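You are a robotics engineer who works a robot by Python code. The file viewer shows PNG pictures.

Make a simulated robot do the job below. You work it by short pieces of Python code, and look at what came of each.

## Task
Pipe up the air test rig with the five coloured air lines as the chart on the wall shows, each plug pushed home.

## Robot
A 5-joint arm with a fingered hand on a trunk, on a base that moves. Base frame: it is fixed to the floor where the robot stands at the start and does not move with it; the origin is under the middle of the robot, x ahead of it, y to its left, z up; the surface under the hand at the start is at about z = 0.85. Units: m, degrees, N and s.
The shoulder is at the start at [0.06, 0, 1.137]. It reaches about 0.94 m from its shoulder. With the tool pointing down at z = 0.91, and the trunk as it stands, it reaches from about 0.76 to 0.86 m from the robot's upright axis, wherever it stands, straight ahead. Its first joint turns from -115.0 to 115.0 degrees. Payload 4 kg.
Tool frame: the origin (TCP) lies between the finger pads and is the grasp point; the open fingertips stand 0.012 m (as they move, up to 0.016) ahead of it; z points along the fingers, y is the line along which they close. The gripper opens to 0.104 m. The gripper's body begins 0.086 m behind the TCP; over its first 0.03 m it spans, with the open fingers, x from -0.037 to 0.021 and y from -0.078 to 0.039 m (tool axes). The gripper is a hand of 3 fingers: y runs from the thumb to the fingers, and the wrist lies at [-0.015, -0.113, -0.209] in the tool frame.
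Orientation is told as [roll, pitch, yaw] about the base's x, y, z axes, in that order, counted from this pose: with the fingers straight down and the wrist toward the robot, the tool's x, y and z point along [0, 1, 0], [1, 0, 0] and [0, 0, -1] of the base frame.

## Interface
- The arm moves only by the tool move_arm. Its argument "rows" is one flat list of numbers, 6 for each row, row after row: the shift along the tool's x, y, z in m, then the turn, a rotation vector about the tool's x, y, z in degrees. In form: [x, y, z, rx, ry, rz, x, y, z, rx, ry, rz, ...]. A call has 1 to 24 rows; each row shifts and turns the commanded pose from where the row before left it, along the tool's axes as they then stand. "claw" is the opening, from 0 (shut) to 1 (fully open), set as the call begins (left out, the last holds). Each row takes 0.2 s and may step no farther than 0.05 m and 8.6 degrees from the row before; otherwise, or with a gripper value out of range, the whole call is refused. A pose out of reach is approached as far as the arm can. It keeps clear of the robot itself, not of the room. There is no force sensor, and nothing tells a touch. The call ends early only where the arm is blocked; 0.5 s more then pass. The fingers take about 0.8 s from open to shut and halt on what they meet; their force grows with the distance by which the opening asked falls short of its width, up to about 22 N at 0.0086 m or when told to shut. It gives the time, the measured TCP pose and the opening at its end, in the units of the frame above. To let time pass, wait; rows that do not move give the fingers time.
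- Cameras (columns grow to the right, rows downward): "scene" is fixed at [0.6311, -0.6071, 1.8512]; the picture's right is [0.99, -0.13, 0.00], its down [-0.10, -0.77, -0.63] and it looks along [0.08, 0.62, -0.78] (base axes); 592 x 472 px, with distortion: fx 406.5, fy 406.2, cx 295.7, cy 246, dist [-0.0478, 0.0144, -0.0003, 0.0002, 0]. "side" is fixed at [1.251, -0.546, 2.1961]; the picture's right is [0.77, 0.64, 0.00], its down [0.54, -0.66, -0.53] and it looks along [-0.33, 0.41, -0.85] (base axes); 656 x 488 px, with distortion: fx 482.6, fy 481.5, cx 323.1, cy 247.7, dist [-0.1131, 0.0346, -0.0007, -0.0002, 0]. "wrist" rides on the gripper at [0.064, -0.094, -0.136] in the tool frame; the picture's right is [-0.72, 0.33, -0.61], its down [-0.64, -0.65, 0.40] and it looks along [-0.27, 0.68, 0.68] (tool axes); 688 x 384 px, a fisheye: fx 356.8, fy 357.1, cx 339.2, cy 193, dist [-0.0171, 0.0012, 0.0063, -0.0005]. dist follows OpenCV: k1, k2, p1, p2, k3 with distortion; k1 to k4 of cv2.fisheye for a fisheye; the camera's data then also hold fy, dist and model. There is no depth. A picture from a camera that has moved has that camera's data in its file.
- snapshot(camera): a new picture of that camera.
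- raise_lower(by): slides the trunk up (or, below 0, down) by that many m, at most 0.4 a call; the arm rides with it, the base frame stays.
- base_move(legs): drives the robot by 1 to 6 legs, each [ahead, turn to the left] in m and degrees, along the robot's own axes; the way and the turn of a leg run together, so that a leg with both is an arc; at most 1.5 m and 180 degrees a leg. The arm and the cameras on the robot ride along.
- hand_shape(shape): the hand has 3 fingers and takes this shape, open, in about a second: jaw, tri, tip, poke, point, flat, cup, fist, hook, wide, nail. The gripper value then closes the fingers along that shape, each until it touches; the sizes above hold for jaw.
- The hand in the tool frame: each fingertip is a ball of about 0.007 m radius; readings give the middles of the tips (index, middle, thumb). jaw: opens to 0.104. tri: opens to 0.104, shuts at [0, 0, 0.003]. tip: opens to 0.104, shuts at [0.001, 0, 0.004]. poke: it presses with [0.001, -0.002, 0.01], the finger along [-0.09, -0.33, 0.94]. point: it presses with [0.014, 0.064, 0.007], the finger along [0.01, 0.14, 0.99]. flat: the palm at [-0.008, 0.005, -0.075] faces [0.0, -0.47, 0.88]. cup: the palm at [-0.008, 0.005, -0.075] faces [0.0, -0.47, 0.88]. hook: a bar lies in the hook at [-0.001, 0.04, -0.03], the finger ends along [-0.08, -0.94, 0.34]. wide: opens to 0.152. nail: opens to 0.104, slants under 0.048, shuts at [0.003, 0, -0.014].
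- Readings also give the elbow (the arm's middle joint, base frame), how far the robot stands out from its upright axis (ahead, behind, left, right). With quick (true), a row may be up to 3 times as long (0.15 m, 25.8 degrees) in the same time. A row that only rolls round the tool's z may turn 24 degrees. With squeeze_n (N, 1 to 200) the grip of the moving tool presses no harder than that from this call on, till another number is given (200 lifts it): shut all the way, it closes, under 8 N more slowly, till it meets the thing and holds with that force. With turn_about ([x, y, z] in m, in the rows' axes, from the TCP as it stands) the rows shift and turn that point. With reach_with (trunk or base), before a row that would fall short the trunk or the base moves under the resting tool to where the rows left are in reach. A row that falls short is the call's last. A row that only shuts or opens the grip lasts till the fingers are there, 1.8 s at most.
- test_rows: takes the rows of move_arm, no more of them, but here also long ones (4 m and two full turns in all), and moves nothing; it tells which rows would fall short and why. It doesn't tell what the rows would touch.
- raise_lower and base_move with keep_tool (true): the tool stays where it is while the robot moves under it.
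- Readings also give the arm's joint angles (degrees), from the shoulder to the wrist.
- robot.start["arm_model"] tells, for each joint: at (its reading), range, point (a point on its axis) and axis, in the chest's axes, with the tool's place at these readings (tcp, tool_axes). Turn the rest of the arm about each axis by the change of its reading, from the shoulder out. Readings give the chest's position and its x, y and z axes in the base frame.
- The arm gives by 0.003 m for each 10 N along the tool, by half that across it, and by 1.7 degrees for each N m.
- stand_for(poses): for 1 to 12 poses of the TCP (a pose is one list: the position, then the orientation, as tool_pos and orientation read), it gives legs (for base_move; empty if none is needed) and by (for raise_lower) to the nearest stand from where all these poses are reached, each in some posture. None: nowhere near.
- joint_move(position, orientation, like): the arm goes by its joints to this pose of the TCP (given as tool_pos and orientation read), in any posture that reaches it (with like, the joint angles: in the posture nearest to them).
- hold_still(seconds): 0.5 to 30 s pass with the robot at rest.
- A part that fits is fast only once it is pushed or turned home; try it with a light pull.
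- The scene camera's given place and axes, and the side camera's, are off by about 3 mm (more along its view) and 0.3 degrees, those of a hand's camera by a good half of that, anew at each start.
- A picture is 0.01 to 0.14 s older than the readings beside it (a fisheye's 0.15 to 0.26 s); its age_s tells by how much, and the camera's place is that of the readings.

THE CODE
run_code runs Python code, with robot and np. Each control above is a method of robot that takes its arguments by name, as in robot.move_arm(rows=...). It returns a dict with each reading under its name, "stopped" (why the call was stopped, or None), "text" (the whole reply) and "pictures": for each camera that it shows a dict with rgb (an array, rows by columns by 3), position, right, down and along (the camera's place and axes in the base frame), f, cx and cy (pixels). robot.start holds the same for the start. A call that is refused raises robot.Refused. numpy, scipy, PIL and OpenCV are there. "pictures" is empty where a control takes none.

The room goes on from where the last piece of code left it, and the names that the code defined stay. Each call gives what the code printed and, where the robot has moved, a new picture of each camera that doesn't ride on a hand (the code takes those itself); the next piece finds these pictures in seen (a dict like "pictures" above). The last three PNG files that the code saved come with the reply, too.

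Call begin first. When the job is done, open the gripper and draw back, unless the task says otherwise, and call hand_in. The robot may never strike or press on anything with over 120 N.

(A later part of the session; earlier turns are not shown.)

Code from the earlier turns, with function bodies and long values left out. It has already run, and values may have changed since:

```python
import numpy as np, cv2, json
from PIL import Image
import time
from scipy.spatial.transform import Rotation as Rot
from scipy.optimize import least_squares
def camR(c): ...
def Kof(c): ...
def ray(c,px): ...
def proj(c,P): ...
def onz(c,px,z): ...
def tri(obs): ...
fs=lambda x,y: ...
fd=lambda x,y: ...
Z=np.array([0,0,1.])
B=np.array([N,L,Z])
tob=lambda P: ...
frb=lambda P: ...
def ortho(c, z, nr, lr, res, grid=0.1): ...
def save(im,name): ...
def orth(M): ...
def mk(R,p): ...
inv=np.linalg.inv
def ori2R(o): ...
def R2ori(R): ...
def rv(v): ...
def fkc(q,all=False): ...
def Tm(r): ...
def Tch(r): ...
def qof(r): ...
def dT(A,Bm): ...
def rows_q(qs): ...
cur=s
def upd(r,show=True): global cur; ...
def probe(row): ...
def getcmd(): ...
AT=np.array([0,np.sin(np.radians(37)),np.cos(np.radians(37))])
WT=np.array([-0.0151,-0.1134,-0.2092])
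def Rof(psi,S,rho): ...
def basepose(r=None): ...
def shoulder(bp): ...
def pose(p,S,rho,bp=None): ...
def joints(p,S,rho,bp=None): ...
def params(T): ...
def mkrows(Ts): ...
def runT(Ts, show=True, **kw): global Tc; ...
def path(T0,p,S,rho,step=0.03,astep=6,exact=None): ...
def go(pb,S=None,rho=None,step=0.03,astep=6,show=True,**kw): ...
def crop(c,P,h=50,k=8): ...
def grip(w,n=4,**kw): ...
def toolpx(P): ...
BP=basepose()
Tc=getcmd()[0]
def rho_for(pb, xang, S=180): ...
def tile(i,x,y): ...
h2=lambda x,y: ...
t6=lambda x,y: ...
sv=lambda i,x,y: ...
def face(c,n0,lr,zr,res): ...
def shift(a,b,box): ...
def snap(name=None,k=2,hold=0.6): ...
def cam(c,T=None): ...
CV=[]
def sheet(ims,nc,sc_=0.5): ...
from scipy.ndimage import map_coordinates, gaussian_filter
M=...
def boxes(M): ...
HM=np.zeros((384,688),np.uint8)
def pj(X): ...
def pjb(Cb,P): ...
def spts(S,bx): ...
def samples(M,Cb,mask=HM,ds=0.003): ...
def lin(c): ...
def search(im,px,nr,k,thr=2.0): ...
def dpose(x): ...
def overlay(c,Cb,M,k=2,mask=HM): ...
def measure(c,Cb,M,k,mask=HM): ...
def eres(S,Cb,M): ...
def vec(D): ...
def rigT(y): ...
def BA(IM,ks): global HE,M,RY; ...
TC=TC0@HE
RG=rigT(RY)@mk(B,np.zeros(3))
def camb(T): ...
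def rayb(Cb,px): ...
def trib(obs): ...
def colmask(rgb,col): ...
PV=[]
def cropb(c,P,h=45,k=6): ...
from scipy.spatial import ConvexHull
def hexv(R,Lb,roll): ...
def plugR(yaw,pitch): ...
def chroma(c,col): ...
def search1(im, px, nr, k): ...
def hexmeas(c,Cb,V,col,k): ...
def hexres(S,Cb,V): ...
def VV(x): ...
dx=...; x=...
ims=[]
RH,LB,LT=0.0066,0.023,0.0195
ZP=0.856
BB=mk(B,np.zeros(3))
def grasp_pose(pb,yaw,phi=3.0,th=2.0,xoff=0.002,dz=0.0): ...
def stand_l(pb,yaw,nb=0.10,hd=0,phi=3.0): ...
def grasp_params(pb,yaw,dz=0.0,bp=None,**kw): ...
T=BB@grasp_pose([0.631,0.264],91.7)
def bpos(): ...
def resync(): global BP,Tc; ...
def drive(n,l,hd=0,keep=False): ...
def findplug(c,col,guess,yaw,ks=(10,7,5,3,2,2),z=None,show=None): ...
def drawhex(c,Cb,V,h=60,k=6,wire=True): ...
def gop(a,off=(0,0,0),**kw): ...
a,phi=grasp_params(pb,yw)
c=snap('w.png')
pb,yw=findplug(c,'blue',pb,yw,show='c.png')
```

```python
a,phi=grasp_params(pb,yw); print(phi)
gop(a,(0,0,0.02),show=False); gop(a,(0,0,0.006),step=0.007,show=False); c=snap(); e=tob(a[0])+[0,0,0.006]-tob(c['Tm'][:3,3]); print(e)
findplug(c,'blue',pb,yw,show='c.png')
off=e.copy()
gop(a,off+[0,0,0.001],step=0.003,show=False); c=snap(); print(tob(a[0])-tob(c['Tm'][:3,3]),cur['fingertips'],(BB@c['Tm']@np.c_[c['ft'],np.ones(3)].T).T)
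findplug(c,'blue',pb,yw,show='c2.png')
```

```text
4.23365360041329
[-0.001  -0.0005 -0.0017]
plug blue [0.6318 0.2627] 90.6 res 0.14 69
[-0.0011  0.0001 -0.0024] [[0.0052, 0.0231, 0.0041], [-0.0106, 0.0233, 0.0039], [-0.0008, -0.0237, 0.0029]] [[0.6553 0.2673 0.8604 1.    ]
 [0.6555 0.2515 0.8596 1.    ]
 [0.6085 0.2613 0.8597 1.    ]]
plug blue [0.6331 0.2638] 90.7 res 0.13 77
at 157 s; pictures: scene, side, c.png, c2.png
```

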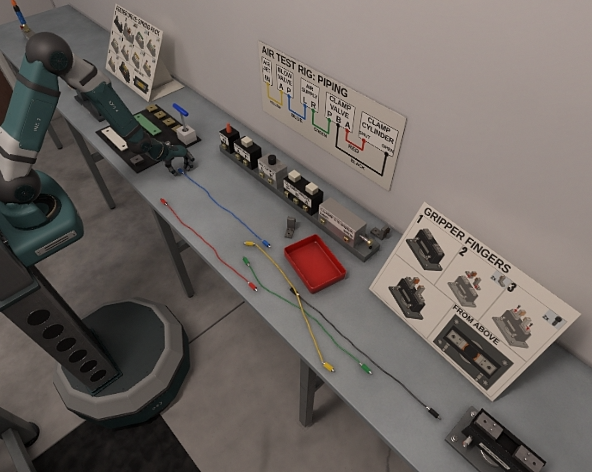

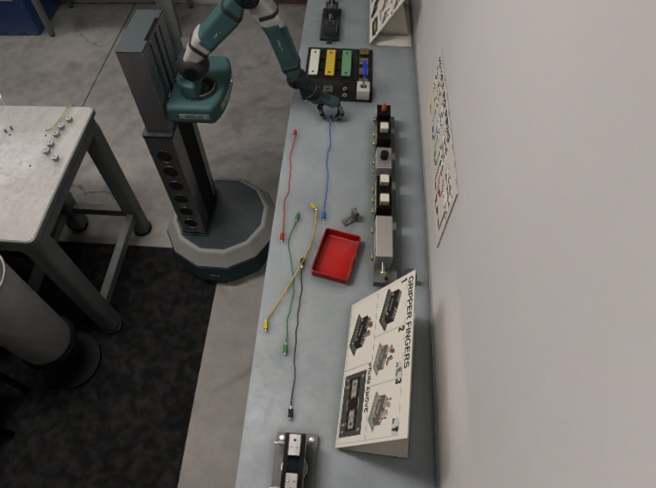

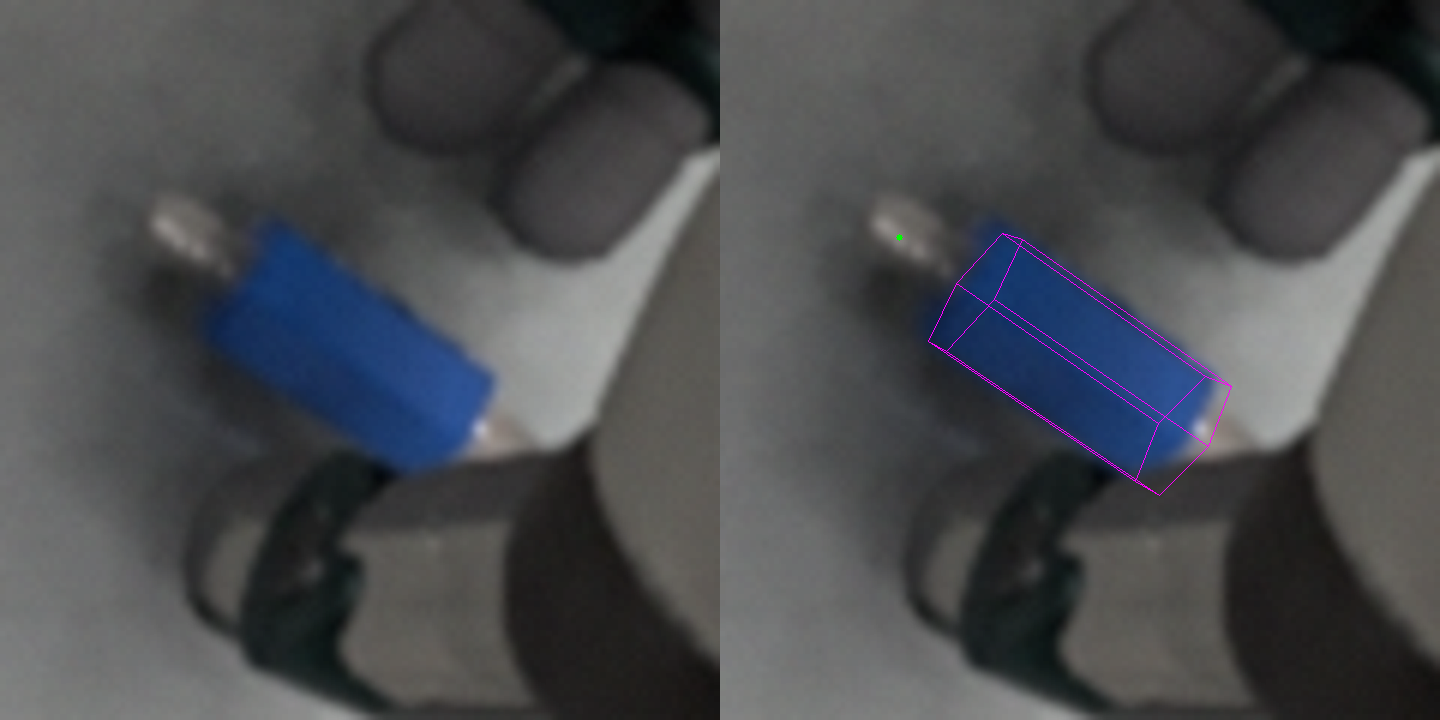

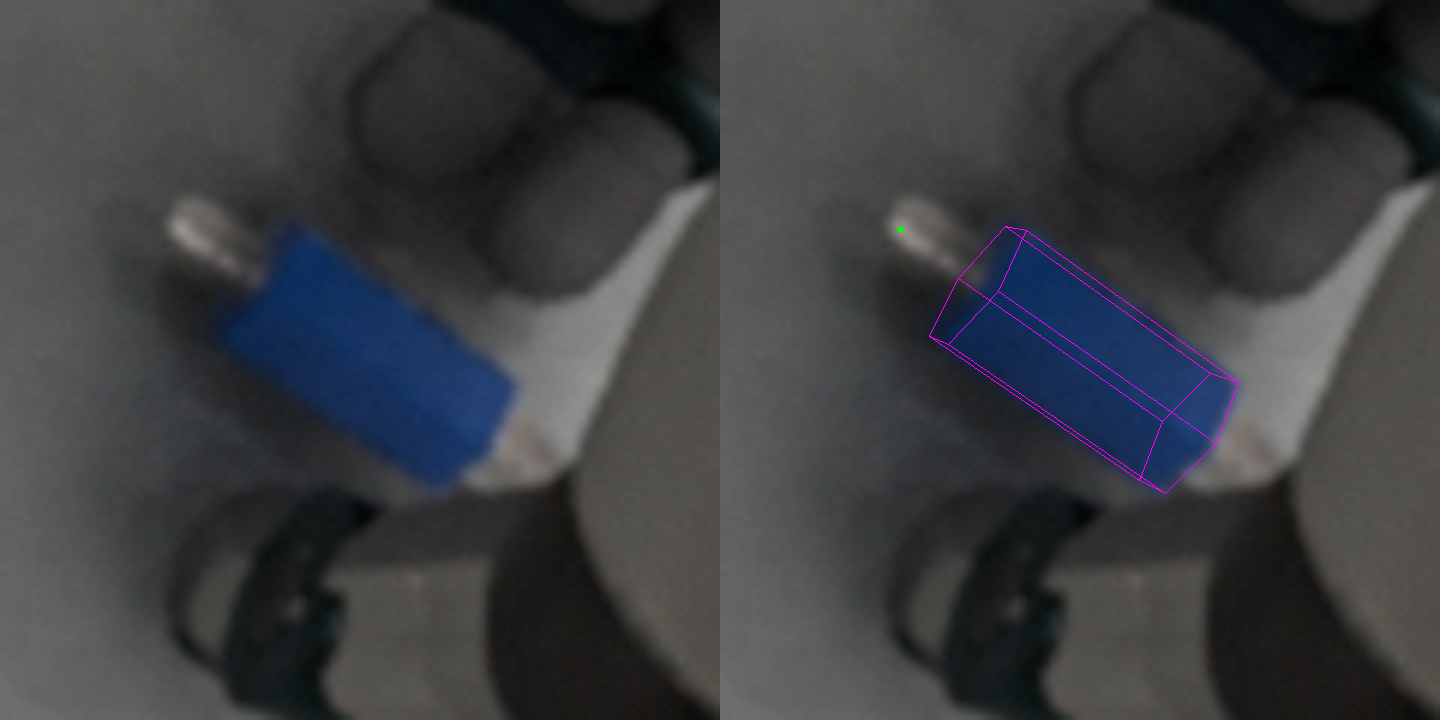

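```python
prev=c
for dz in (0.0,-0.001,-0.002):
    gop(a,off+[0,0,dz],step=0.003,show=False); c=snap()
    print(dz,tob(c['Tm'][:3,3]),shift(prev,c,(270,215,345,275)),shift(prev,c,(60,20,260,140)),cur['fingertips'],qof(cur)); prev=c
```

```text
0.0 [0.6316 0.2626 0.8636] [ 0.4  -0.06] [1.14 0.65] [[0.0052, 0.0231, 0.0041], [-0.0106, 0.0233, 0.0039], [-0.0003, -0.0233, 0.0032]] [ -5.5  34.4 129.2 -22.6   6.4]
-0.001 [0.6306 0.2618 0.8627] [-0.31  0.5 ] [-0.86 -0.19] [[0.0052, 0.0231, 0.0041], [-0.0106, 0.0233, 0.0039], [0.001, -0.0242, 0.0026]] [ -5.4  34.5 129.1 -22.6   6.4]
-0.002 [0.6302 0.2622 0.8627] [0.43 0.14] [1.11 0.22] [[0.0052, 0.0231, 0.0041], [-0.0106, 0.0233, 0.0039], [-0.0005, -0.0236, 0.0033]] [ -5.5  34.5 129.  -22.5   6.4]
at 160 s; pictures: scene, side
```

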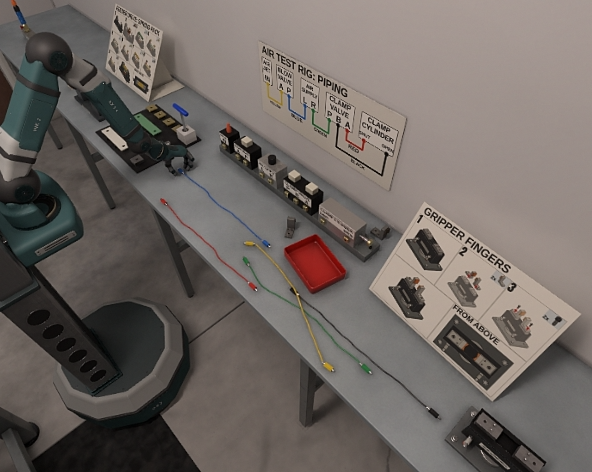

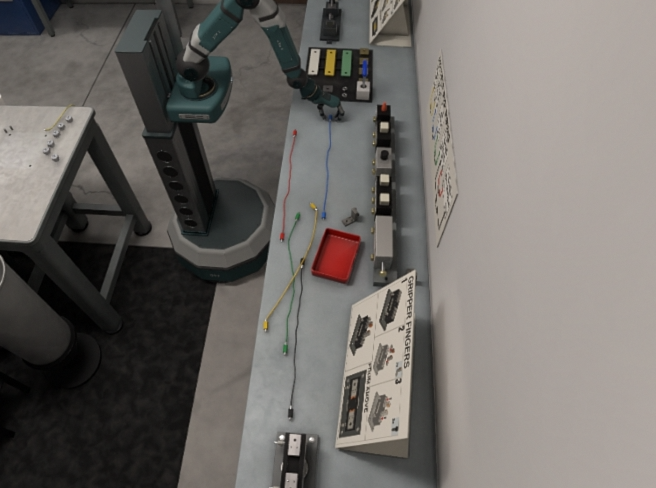

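```python
gop(a,off+[0,0,0.0008],step=0.003,show=False); c0=snap()
grip(0.0,n=6); c1=snap(); print(cur['opening'],cur['fingertips'],tob(c1['Tm'][:3,3]))
gop(a,off+[0,0,0.03],step=0.008,show=False); c2=snap(); print(cur['opening'],cur['fingertips'])
def tcrop(c,k=6): return np.clip(np.array(Image.fromarray(c['rgb']).crop((265,205,375,315)).resize((110*k,110*k),Image.BICUBIC))*1.6,0,255).astype(np.uint8)
save(np.hstack([tcrop(x,5) for x in (c0,c1,c2)]),'c.png')
```

```text
open 0.0045 [[0.0095, 0.0072, 0.0039], [-0.0115, 0.0088, 0.004], [0.0007, -0.0147, 0.0038]]
0.0051 [[0.0024, 0.0085, 0.0037], [-0.0111, 0.0071, 0.0033], [0.0019, -0.0133, 0.0037]] [0.6308 0.263  0.8625]
0.0045 [[0.0036, 0.0076, 0.0038], [-0.0114, 0.0068, 0.0037], [0.0019, -0.0133, 0.0037]]
at 166 s; pictures: scene, side, c.png
```

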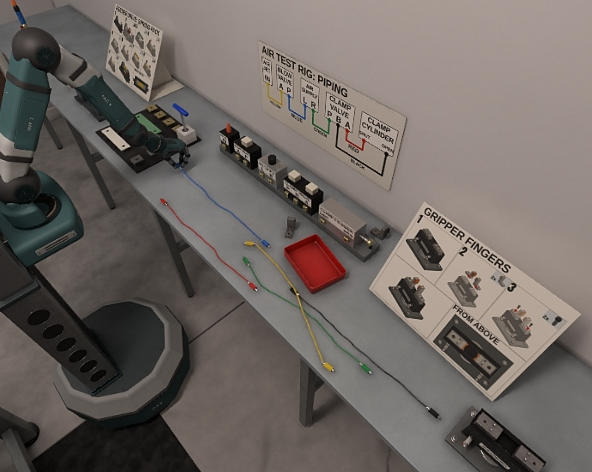

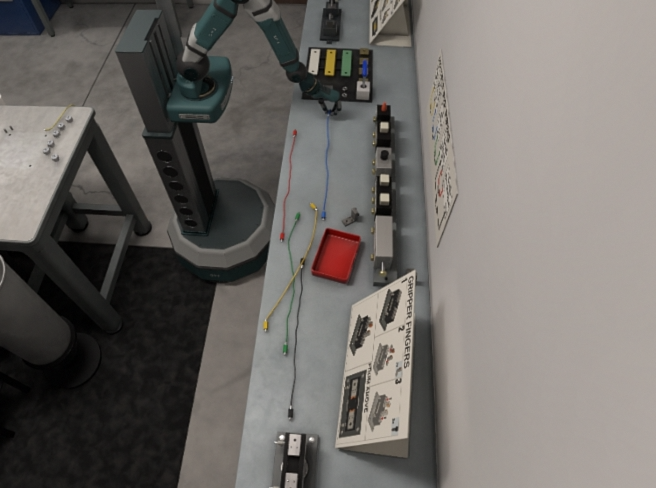

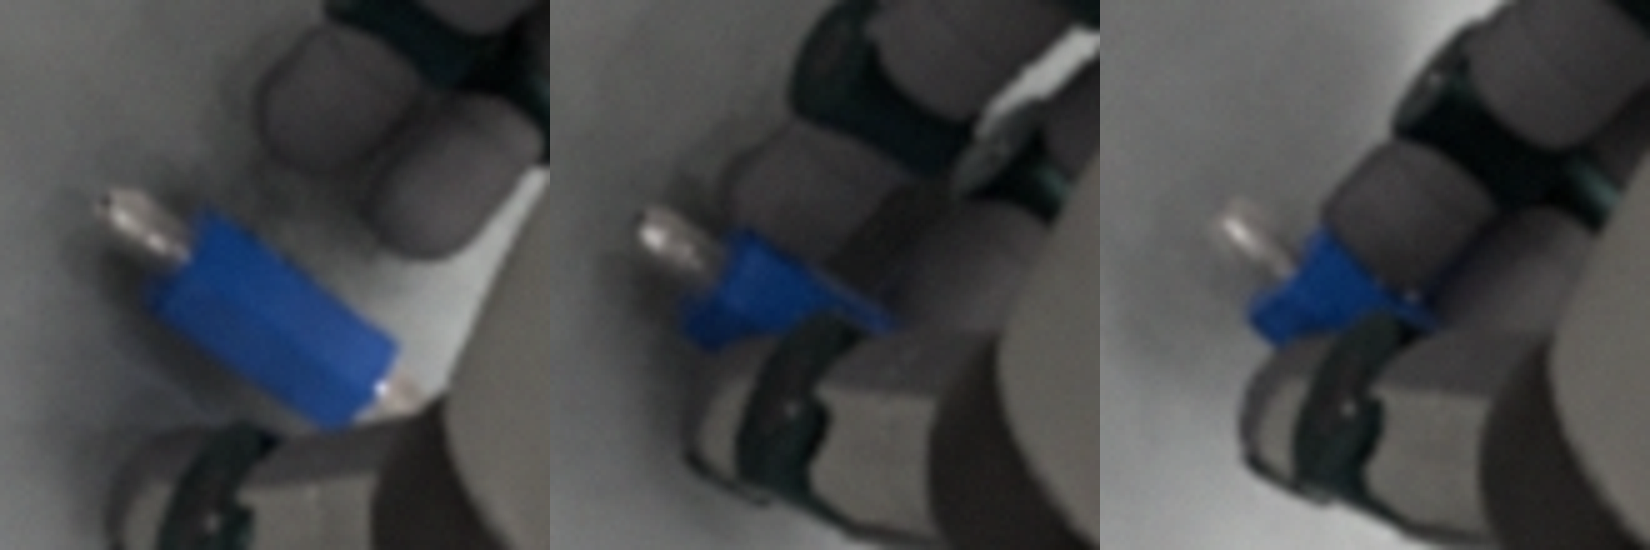

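```python
cs_=[]
for i in range(3):
    cs_.append(snap(hold=1.0)); print(cur['opening'],cur['fingertips'])
gop(a,off+[0,0,0.08],step=0.015,show=False)
for i in range(3):
    cs_.append(snap(hold=1.0)); print(cur['opening'],cur['fingertips'])
save(sheet([tcrop(x,5) for x in cs_],3,1.0),'c.png')
```

```text
0.0044 [[0.0036, 0.0076, 0.0038], [-0.0114, 0.0068, 0.0037], [0.0005, -0.0141, 0.0028]]
0.0044 [[0.0036, 0.0076, 0.0038], [-0.0114, 0.0068, 0.0037], [0.0005, -0.0141, 0.0028]]
0.0045 [[0.0036, 0.0076, 0.0038], [-0.0109, 0.0079, 0.004], [-0.0021, -0.0144, 0.003]]
0.0045 [[0.0036, 0.0076, 0.0038], [-0.0109, 0.0079, 0.004], [-0.0021, -0.0144, 0.003]]
0.0047 [[0.0036, 0.0076, 0.0038], [-0.0109, 0.0079, 0.004], [-0.0008, -0.0138, 0.0034]]
0.0047 [[0.0036, 0.0076, 0.0038], [-0.0109, 0.0079, 0.004], [-0.0008, -0.0138, 0.0034]]
at 173 s; pictures: scene, side, c.png
```

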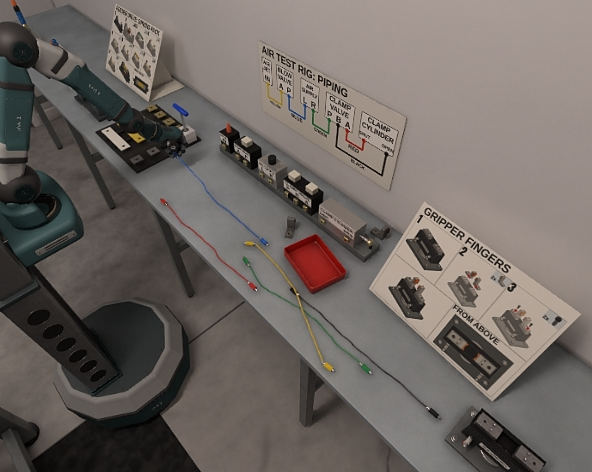

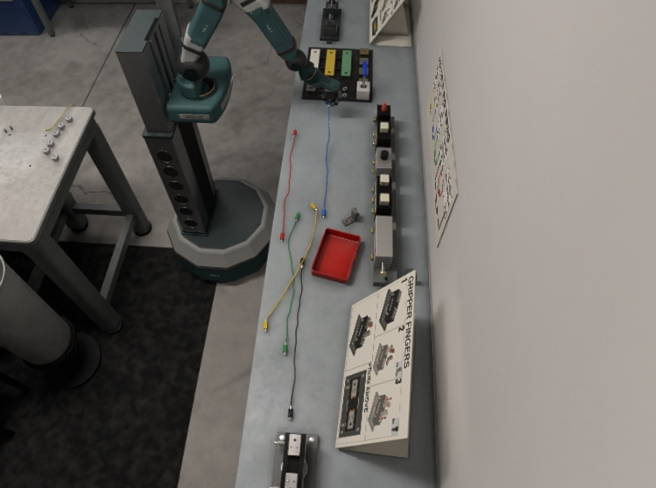

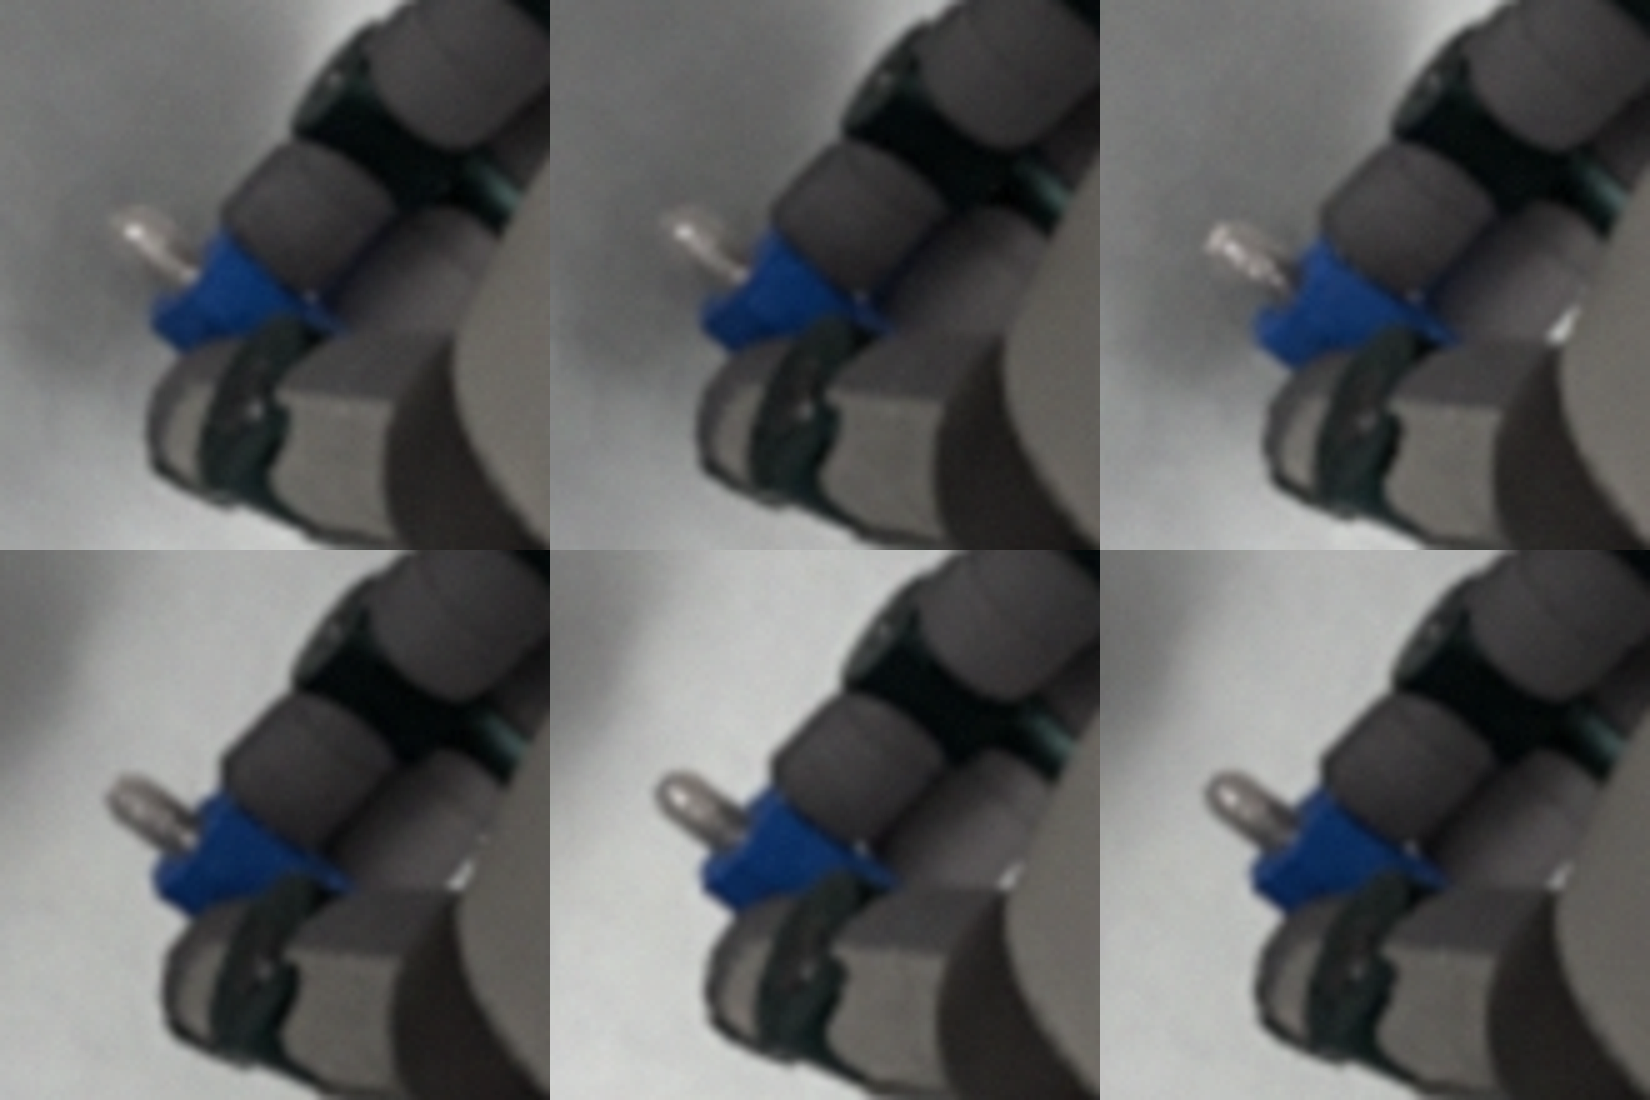

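```python
p=[0.66,0.10,0.95]; go(p,180,rho_for(p,0),step=0.02,astep=5)
p=[0.735,-0.002,0.915]; print(joints(frb(p),180,rho_for(p,0)),joints(frb([0.79,-0.002,0.905]),180,rho_for(p,0)))
go(p,180,rho_for(p,0),step=0.02,astep=5)
cs_=[]
for i in range(6):
    cs_.append(snap('w.png',hold=1.0)); print(cur['opening'],cur['fingertips'])
save(sheet([tcrop(x,5) for x in cs_],3,1.0),'c.png')
```

```text
t 180.0 tcp(b) [0.6607 0.0994 0.9493] ori [0.0, 36.9, -54.5] q [14.8 33.6 98.9 47.3 74.7] open 0.0048 base(b) [0.0944 0.1963] -0.3 chz 1.1378  
(array([22.1409, 53.3135, 69.8896, 56.7969, 67.5591]), np.float64(0.6114429068500865)) (array([20.3277, 65.3541, 48.2786, 66.3674, 67.5591]), np.float64(0.6637061232240219))
t 181.9 tcp(b) [ 0.7344 -0.0006  0.9148] ori [-0.2, 37.1, -55.0] q [22.2 52.4 70.8 56.7 67.8] open 0.0042 base(b) [0.0944 0.1963] -0.3 chz 1.1378  
0.0042 [[0.003, 0.0071, 0.0043], [-0.0109, 0.0079, 0.004], [-0.0013, -0.014, 0.0029]]
0.0042 [[0.003, 0.0071, 0.0043], [-0.0109, 0.0079, 0.004], [-0.0013, -0.014, 0.0029]]
0.0042 [[0.003, 0.0071, 0.0043], [-0.0109, 0.0079, 0.004], [-0.0013, -0.014, 0.0029]]
0.0042 [[0.003, 0.0071, 0.0043], [-0.0109, 0.0079, 0.004], [-0.0013, -0.014, 0.0029]]
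0.0042 [[0.003, 0.0071, 0.0043], [-0.0109, 0.0079, 0.004], [-0.0013, -0.014, 0.0029]]
0.0042 [[0.003, 0.0071, 0.0043], [-0.0109, 0.0079, 0.004], [-0.0013, -0.014, 0.0029]]
at 188 s; pictures: scene, side, w.png, c.png
```

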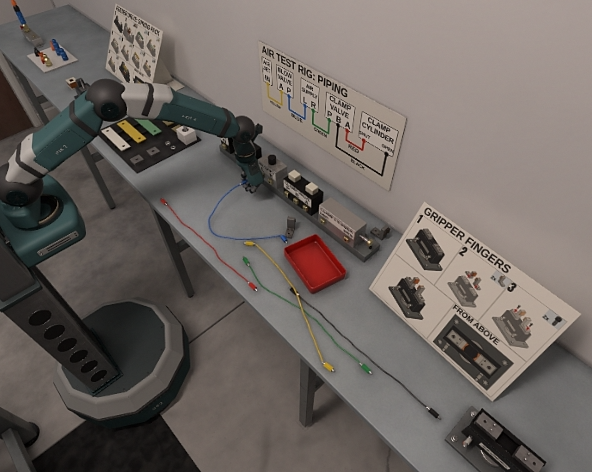

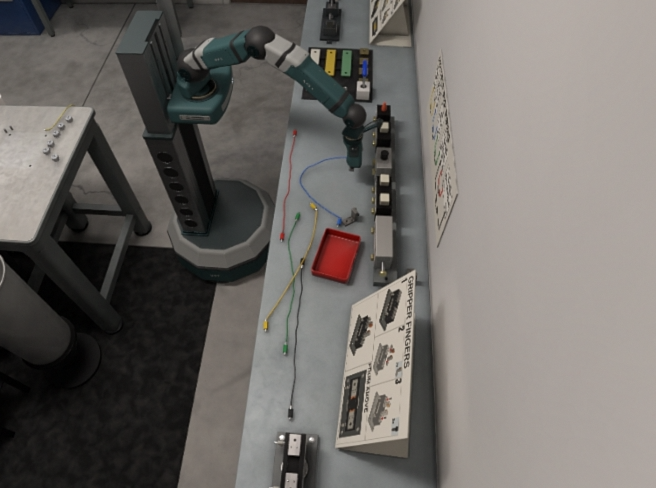

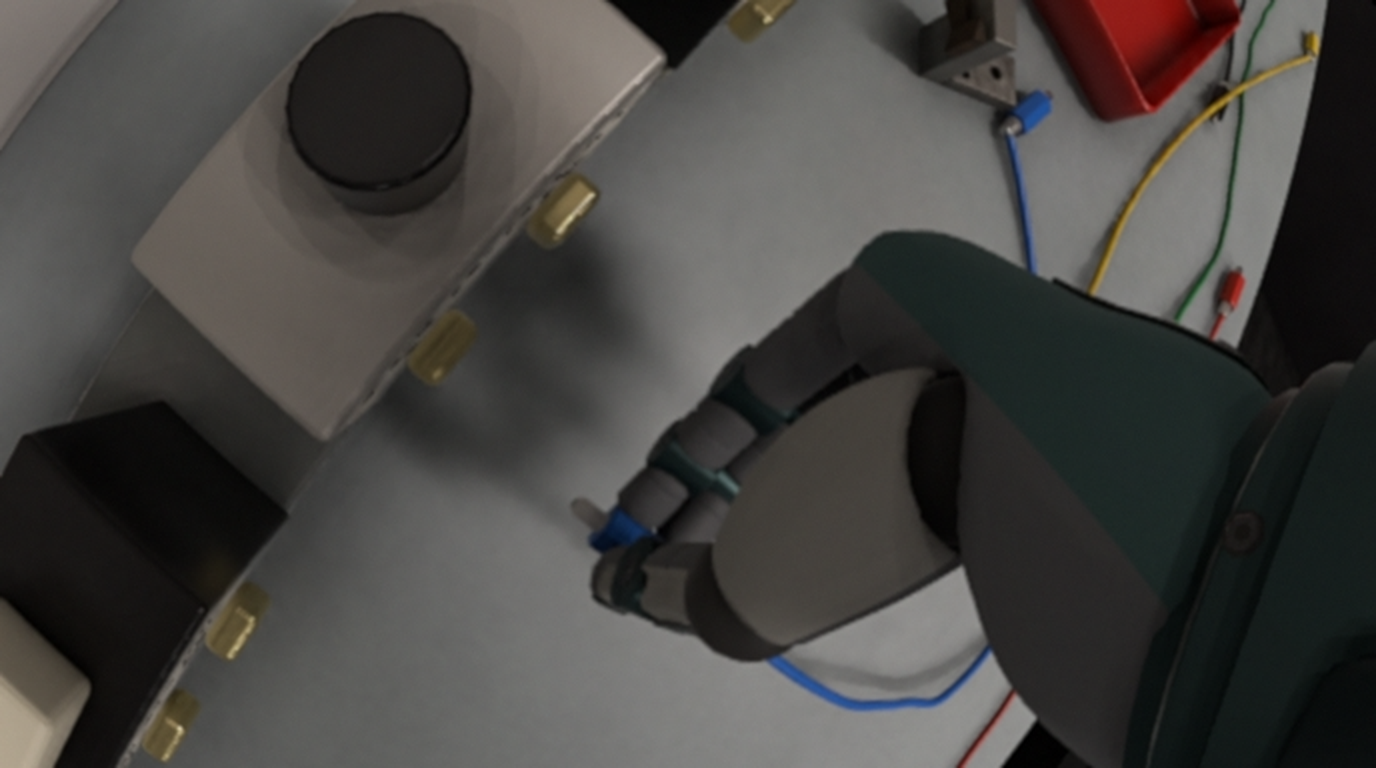

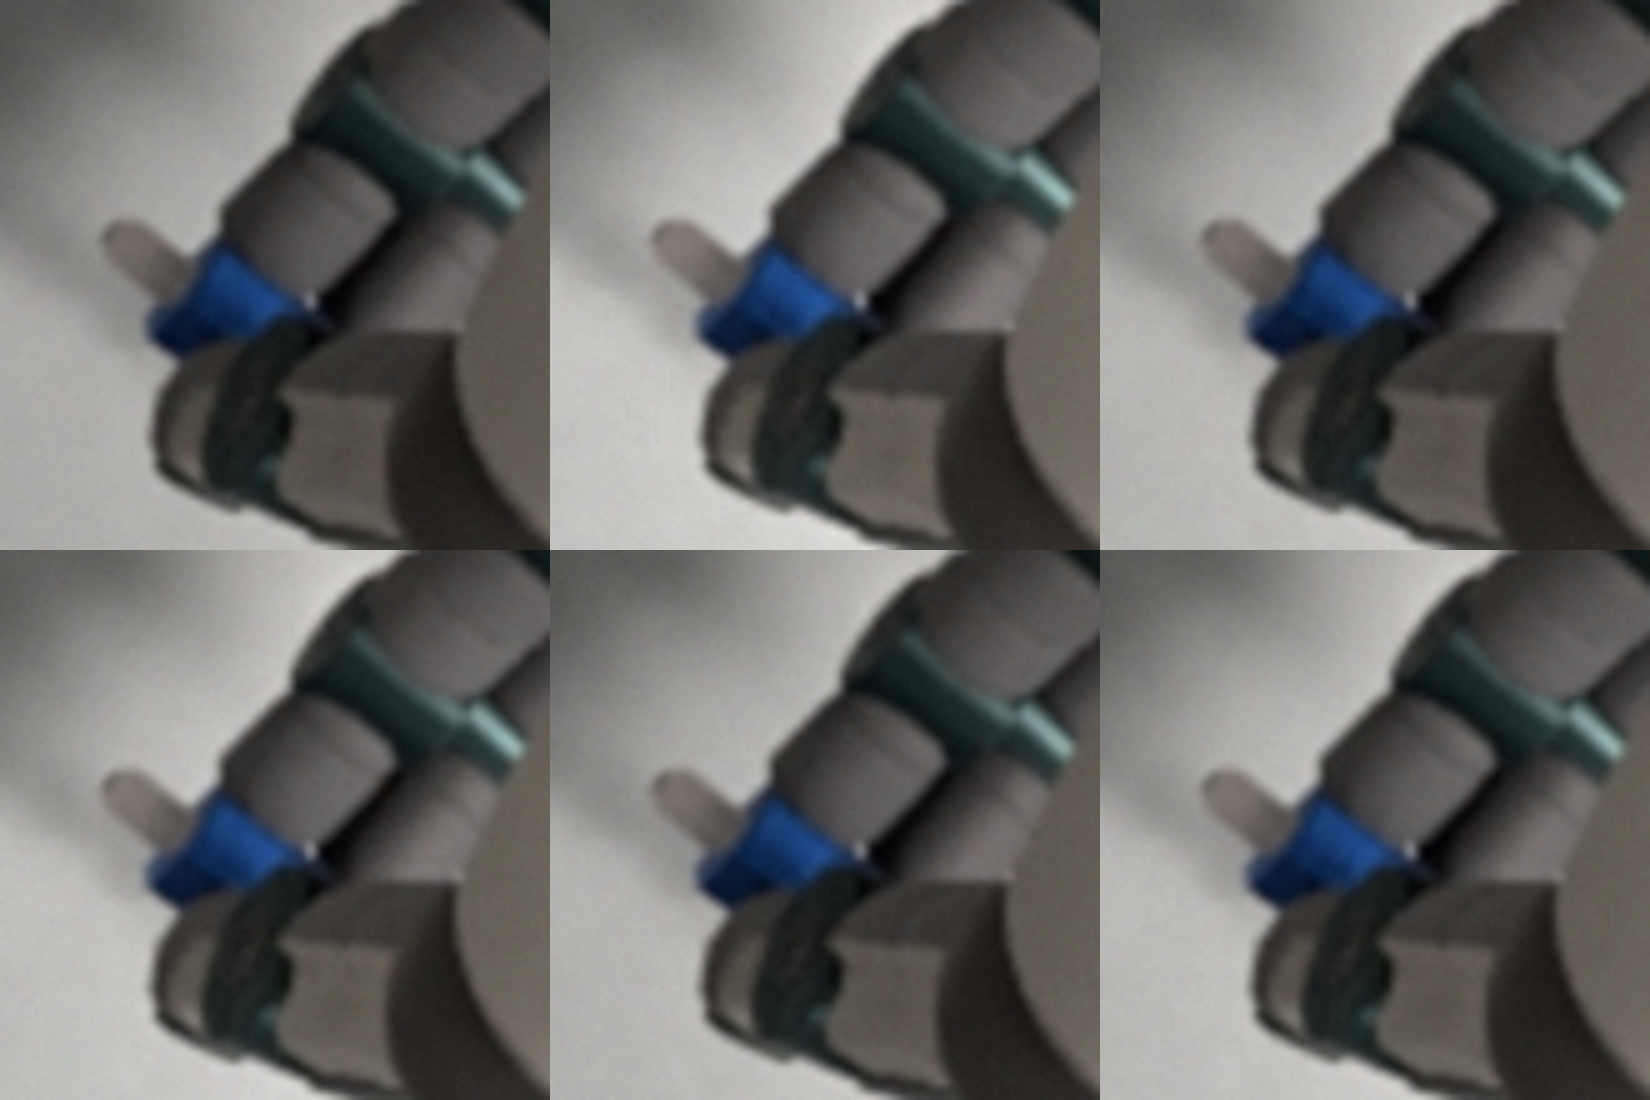

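```python
X0,Y0,WW=272,228,72; SS=3
uu,vv=np.meshgrid(X0+(np.arange(WW*SS)+.5)/SS-.5,Y0+(np.arange(WW*SS)+.5)/SS-.5)
RD=rayb(TC,np.c_[uu.ravel(),vv.ravel()]); RO=TC[:3,3]
def circ(im,P,r,o,k,col=(0,255,255),Cb=None):
    Cb=TC if Cb is None else Cb
    d=P-Cb[:3,3]; d/=np.linalg.norm(d); u=np.cross(d,[1,0,0]); u/=np.linalg.norm(u); v=np.cross(d,u); a=np.linspace(0,2*np.pi,40)[:,None]
    q=(pjb(Cb,P+r*(np.cos(a)*u+np.sin(a)*v))-o+.5)*k-.5; cv2.polylines(im,[np.round(q).astype(np.int32)],True,col,1)
ims=[]
for c in (CV[0],c0,cs_[-1]):
    im=tcrop(c,6)
    for P in c['ft']: circ(im,P,0.007,np.array([265,205]),6)
    ims.append(im)
def caps(im,x,o,k):
    R=plugR(x[3],x[4]); V=hexv(RH,LB,x[5])@R.T+x[:3]; q=((pjb(TC,V)-o+.5)*k-.5).round().astype(int)
    for j in range(6):
        for a,b in((j,(j+1)%6),(j,j+6)): cv2.line(im,tuple(map(int,q[a])),tuple(map(int,q[b])),(255,0,255),1)
    circ(im,x[:3]+R[:,0]*(LT-RT),RT,o,k,(0,255,0))
RT=0.0026
caps(ims[2],np.array([0.001,-0.0035,0.005,0,0,np.pi/6]),np.array([265,205]),6)
save(np.hstack(ims),'c.png')
```

```text
at 188 s; pictures: c.png
```

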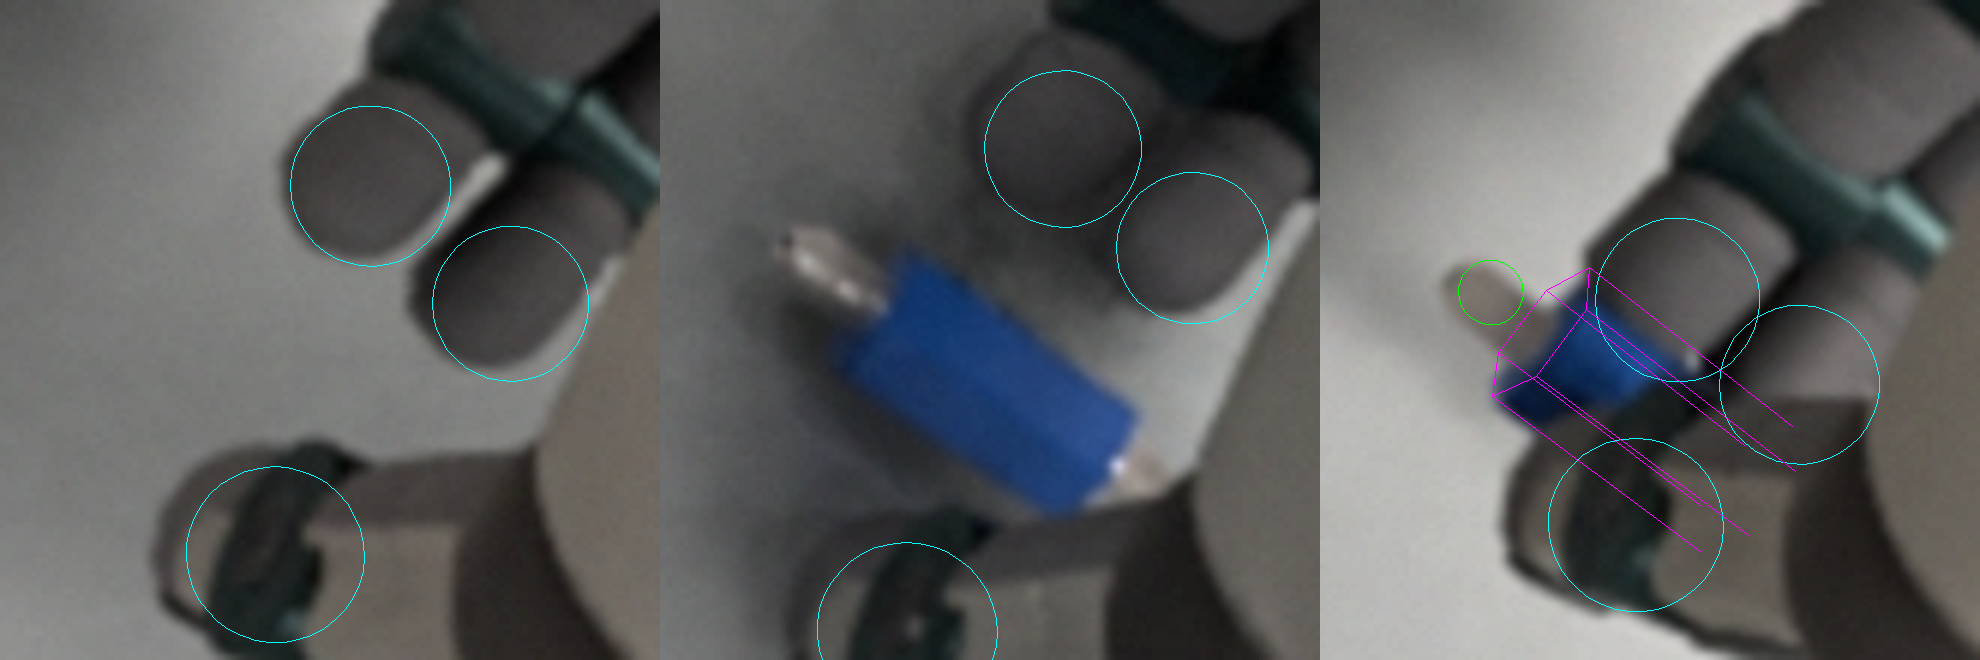

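```python
FO=np.array([0.0015,0,0]); TIP=[0.0027,0.0022,0.0015,0.0200]  # radius, taper length, end radius, end
SS=6
def fillp(lab,px,v):
    q=((px-[X0,Y0]+.5)*SS-.5)*16; cv2.fillConvexPoly(lab,cv2.convexHull(np.round(q).astype(np.int32)),v,cv2.LINE_8,4)
def ballpx(P,r):
    d=P-RO; d/=np.linalg.norm(d); u=np.cross(d,[1,0,0]); u/=np.linalg.norm(u); v=np.cross(d,u); a=np.linspace(0,2*np.pi,24,endpoint=False)[:,None]
    return pjb(TC,P+r*(np.cos(a)*u+np.sin(a)*v))
AA=np.linspace(0,2*np.pi,20,endpoint=False)
def rend(x,ft,tip=None,rh=None):
    tip=TIP if tip is None else tip; rh=rh or RH
    lab=np.zeros((WW*SS,WW*SS),np.uint8); R=plugR(x[3],x[4]); V=hexv(rh,LB,x[5])@R.T+x[:3]; q=pjb(TC,V)
    fillp(lab,np.vstack([ballpx(ft[0]+FO,0.007),ballpx(ft[0]+FO+[0,0.004,-0.012],0.007)]),1)
    cen=x[:3]
    for j in range(6):
        idx=[j,(j+1)%6,j+6,(j+1)%6+6]; m=V[idx].mean(0)
        if (m-cen)@(RO-m)>0: fillp(lab,q[idx],4+j)
    ring=lambda xx,r:np.c_[np.full(20,xx),r*np.cos(AA),r*np.sin(AA)]
    tp=pjb(TC,np.vstack([ring(LB/2,tip[0]),ring(tip[3]-tip[1],tip[0]),ring(tip[3],tip[2])])@R.T+cen)
    if R[:,0]@(RO-V[:6].mean(0))>0: fillp(lab,q[:6],3); fillp(lab,tp,2)
    else:
        l2=np.zeros_like(lab); fillp(l2,tp,2); lab[(l2>0)&(lab<=1)]=2
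    out=[]
    for k in range(10):
        m=cv2.resize((lab==k).astype(np.float32),(WW,WW),interpolation=cv2.INTER_AREA); out.append(cv2.GaussianBlur(m,(0,0),BL))
    return np.array(out)
BL=0.85
gx,gy=np.meshgrid(np.arange(WW)/WW-.5,np.arange(WW)/WW-.5)
def plugmask(x,ft):
    m=rend(x,ft); W=cv2.dilate((m[2:].sum(0)>0.3).astype(np.uint8),np.ones((7,7),np.uint8))
    lab=np.zeros((WW*SS,WW*SS),np.uint8)
    fillp(lab,np.vstack([ballpx(ft[2]+FO,0.0095),ballpx(ft[2]+FO+[-0.003,-0.003,-0.016],0.0105),ballpx(ft[2]+FO+[-0.004,-0.012,-0.04],0.012)]),1)
    fillp(lab,ballpx(np.array([-0.020,0,0.004]),0.019),1)
    W[cv2.resize(lab,(WW,WW),interpolation=cv2.INTER_NEAREST)>0]=0
    return W>0
def fitres(x,ft,I,W,full=False,**kw):
    m=rend(x,ft,**kw); R=plugR(x[3],x[4]); 
    A=np.stack(list(m)+[m[0]*gx,m[0]*gy,m[1]*gx,m[1]*gy],-1)[W]
    co=np.linalg.solve(A.T@A+0.02*np.eye(A.shape[1]),A.T@I[W]); r=(A@co-I[W])
    if full: return A@co
    g=r.mean(1,keepdims=True); r=g*0.7+(r-g)
    return r.ravel()/4
def prior(x,ft):
    R=plugR(x[3],x[4]); ax=R[:,0]; P=x[:3]+ax*((ft[2][0]+FO[0]-x[0])/ax[0])
    yf=ft[0][1]+(ft[1][1]-ft[0][1])*0.33
    return np.array([(P[1]-((yf+ft[2][1])/2-0.0003))/0.0005,(P[2]-0.0050)/0.001,x[3]/0.05,x[4]/0.07])
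def inhand(cs,x0=None,show='c.png',quiet=False):
    cs=cs if isinstance(cs,list) else [cs]; ft=cs[-1]['ft']
    I=np.mean([c['rgb'][Y0:Y0+WW,X0:X0+WW].astype(np.float32) for c in cs],0); sc_=np.array([1e-3]*3+[.05,.05,.15]); best=None
    starts=[x0] if x0 is not None else [np.array([dx,(ft[0][1]+ft[2][1])/2-0.0003,0.005,0,0,ro]) for dx in (0.0005,0.0035) for ro in (0,np.pi/6)]
    sols=[]
    for x in starts:
        for it in range(2):
            W=plugmask(x,ft); f=lambda y:np.r_[fitres(y*sc_,ft,I,W)*0.35,prior(y*sc_,ft)]
            jac=lambda y:np.array([(f(y+e)-f(y-e))/0.3 for e in np.eye(6)*0.15]).T
            so=least_squares(f,x/sc_,jac=jac,loss='soft_l1',f_scale=1.0,max_nfev=12,x_scale=1.0); x=so.x*sc_
        sols.append((so.cost/W.sum(),x,W))
    cost,x,W=min(sols,key=lambda a:a[0]); R=plugR(x[3],x[4]); tip=x[:3]+R[:,0]*TIP[3]
    if not quiet: print('in hand c',x[:3]*1e3,'ang',np.degrees(x[3:]).round(1),'tip',tip*1e3,'cost',[round(a[0],3) for a in sols])
    if show:
        S_=I.copy(); S_[W]=fitres(x,ft,I,W,True); up=lambda a:np.clip(cv2.resize(a,None,fx=7,fy=7,interpolation=cv2.INTER_CUBIC)*1.6,0,255).astype(np.uint8)
        o=up(I); caps(o,x,np.array([X0,Y0]),7); save(np.hstack([up(I),up(S_*np.where(W,1,0.6)[...,None].astype(np.float32)),o]),show)
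    return x
t0=time.time(); xh=inhand(cs_); print(time.time()-t0)
for c in cs_[:3]: inhand(c,xh,show=None)
HM2=HM.copy(); cv2.circle(HM2,(305,262),28,1,-1)
def locate(c,Cb0=None,ks=(5,4,3,2,2),mask=None,quiet=False):
    Cp=camb(c['Tm']); Cb=Cp.copy() if Cb0 is None else Cb0.copy(); mask=HM2 if mask is None else mask
    for k in ks:
        S=measure(c,Cb,M,k,mask)
        for it in range(3):
            r=eres(S,Cb,M); J=np.array([(eres(S,Cb@dpose(e*1e-5),M)-r)/1e-5 for e in np.eye(6)]).T; w=S['w']/(1+(r/max(0.35,k/4))**2)/0.8**2
            pr=lambda y:vec(inv(Cp@inv(TC))@Cb@dpose(y)@inv(TC))/np.array([.0015]*3+[.003]*3)
            r2=pr(np.zeros(6)); J2=np.array([(pr(e*1e-5)-r2)/1e-5 for e in np.eye(6)]).T
            H=J.T@(J*w[:,None])+J2.T@J2; Cb=Cb@dpose(-np.linalg.solve(H,J.T@(w*r)+J2.T@r2))
    c['Cb']=Cb; c['Tr']=Cb@inv(TC)
    if not quiet: print('loc n',len(r),'med',round(np.median(np.abs(r)),2),'vs reading',(c['Tr'][:3,3]-(RG@c['Tm'])[:3,3])*1e3,dT(RG@c['Tm'],c['Tr'])[3:].round(2))
    return c['Tr']
for c in cs_[:3]:
    Tr=locate(c); print(Tr[:3,:3]@(xh[:3]+plugR(xh[3],xh[4])[:,0]*TIP[3])+Tr[:3,3],Tr[:3,:3]@plugR(xh[3],xh[4])[:,0])
save(overlay(c,c['Cb'],M,mask=HM2),'w.png')
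```

```text
in hand c [ 0.8206 -5.1042  4.1261] ang [ 4.1 -7.4 54.9] tip [20.6008 -3.6777  6.7161] cost [np.float64(0.231), np.float64(0.231), np.float64(0.233), np.float64(0.23)]
2.626096725463867
in hand c [ 0.7771 -5.0176  4.2132] ang [ 4.1 -7.5 55. ] tip [20.5567 -3.6046  6.8153] cost [np.float64(0.21)]
in hand c [ 0.8206 -5.104   4.1261] ang [ 4.1 -7.4 54.9] tip [20.6008 -3.6775  6.716 ] cost [np.float64(0.255)]
in hand c [ 0.7818 -5.0112  4.2069] ang [ 4.1 -7.5 54.8] tip [20.5617 -3.6031  6.8096] cost [np.float64(0.229)]
loc n 188 med 0.36 vs reading [ 0.6488 -0.3575 -0.7047] [-0.1  -0.01  0.05]
[0.7545 0.0063 0.9111] [ 0.9879  0.0122 -0.1546]
loc n 190 med 0.33 vs reading [ 0.6287 -0.2498 -0.6395] [-0.08 -0.08 -0.07]
[0.7546 0.0063 0.9112] [ 0.9877  0.0207 -0.155 ]
loc n 190 med 0.34 vs reading [ 0.6088 -0.2514 -0.7412] [-0.1  -0.07 -0.08]
[0.7546 0.0063 0.9111] [ 0.9877  0.0208 -0.1548]
at 188 s; pictures: c.png, w.png
```

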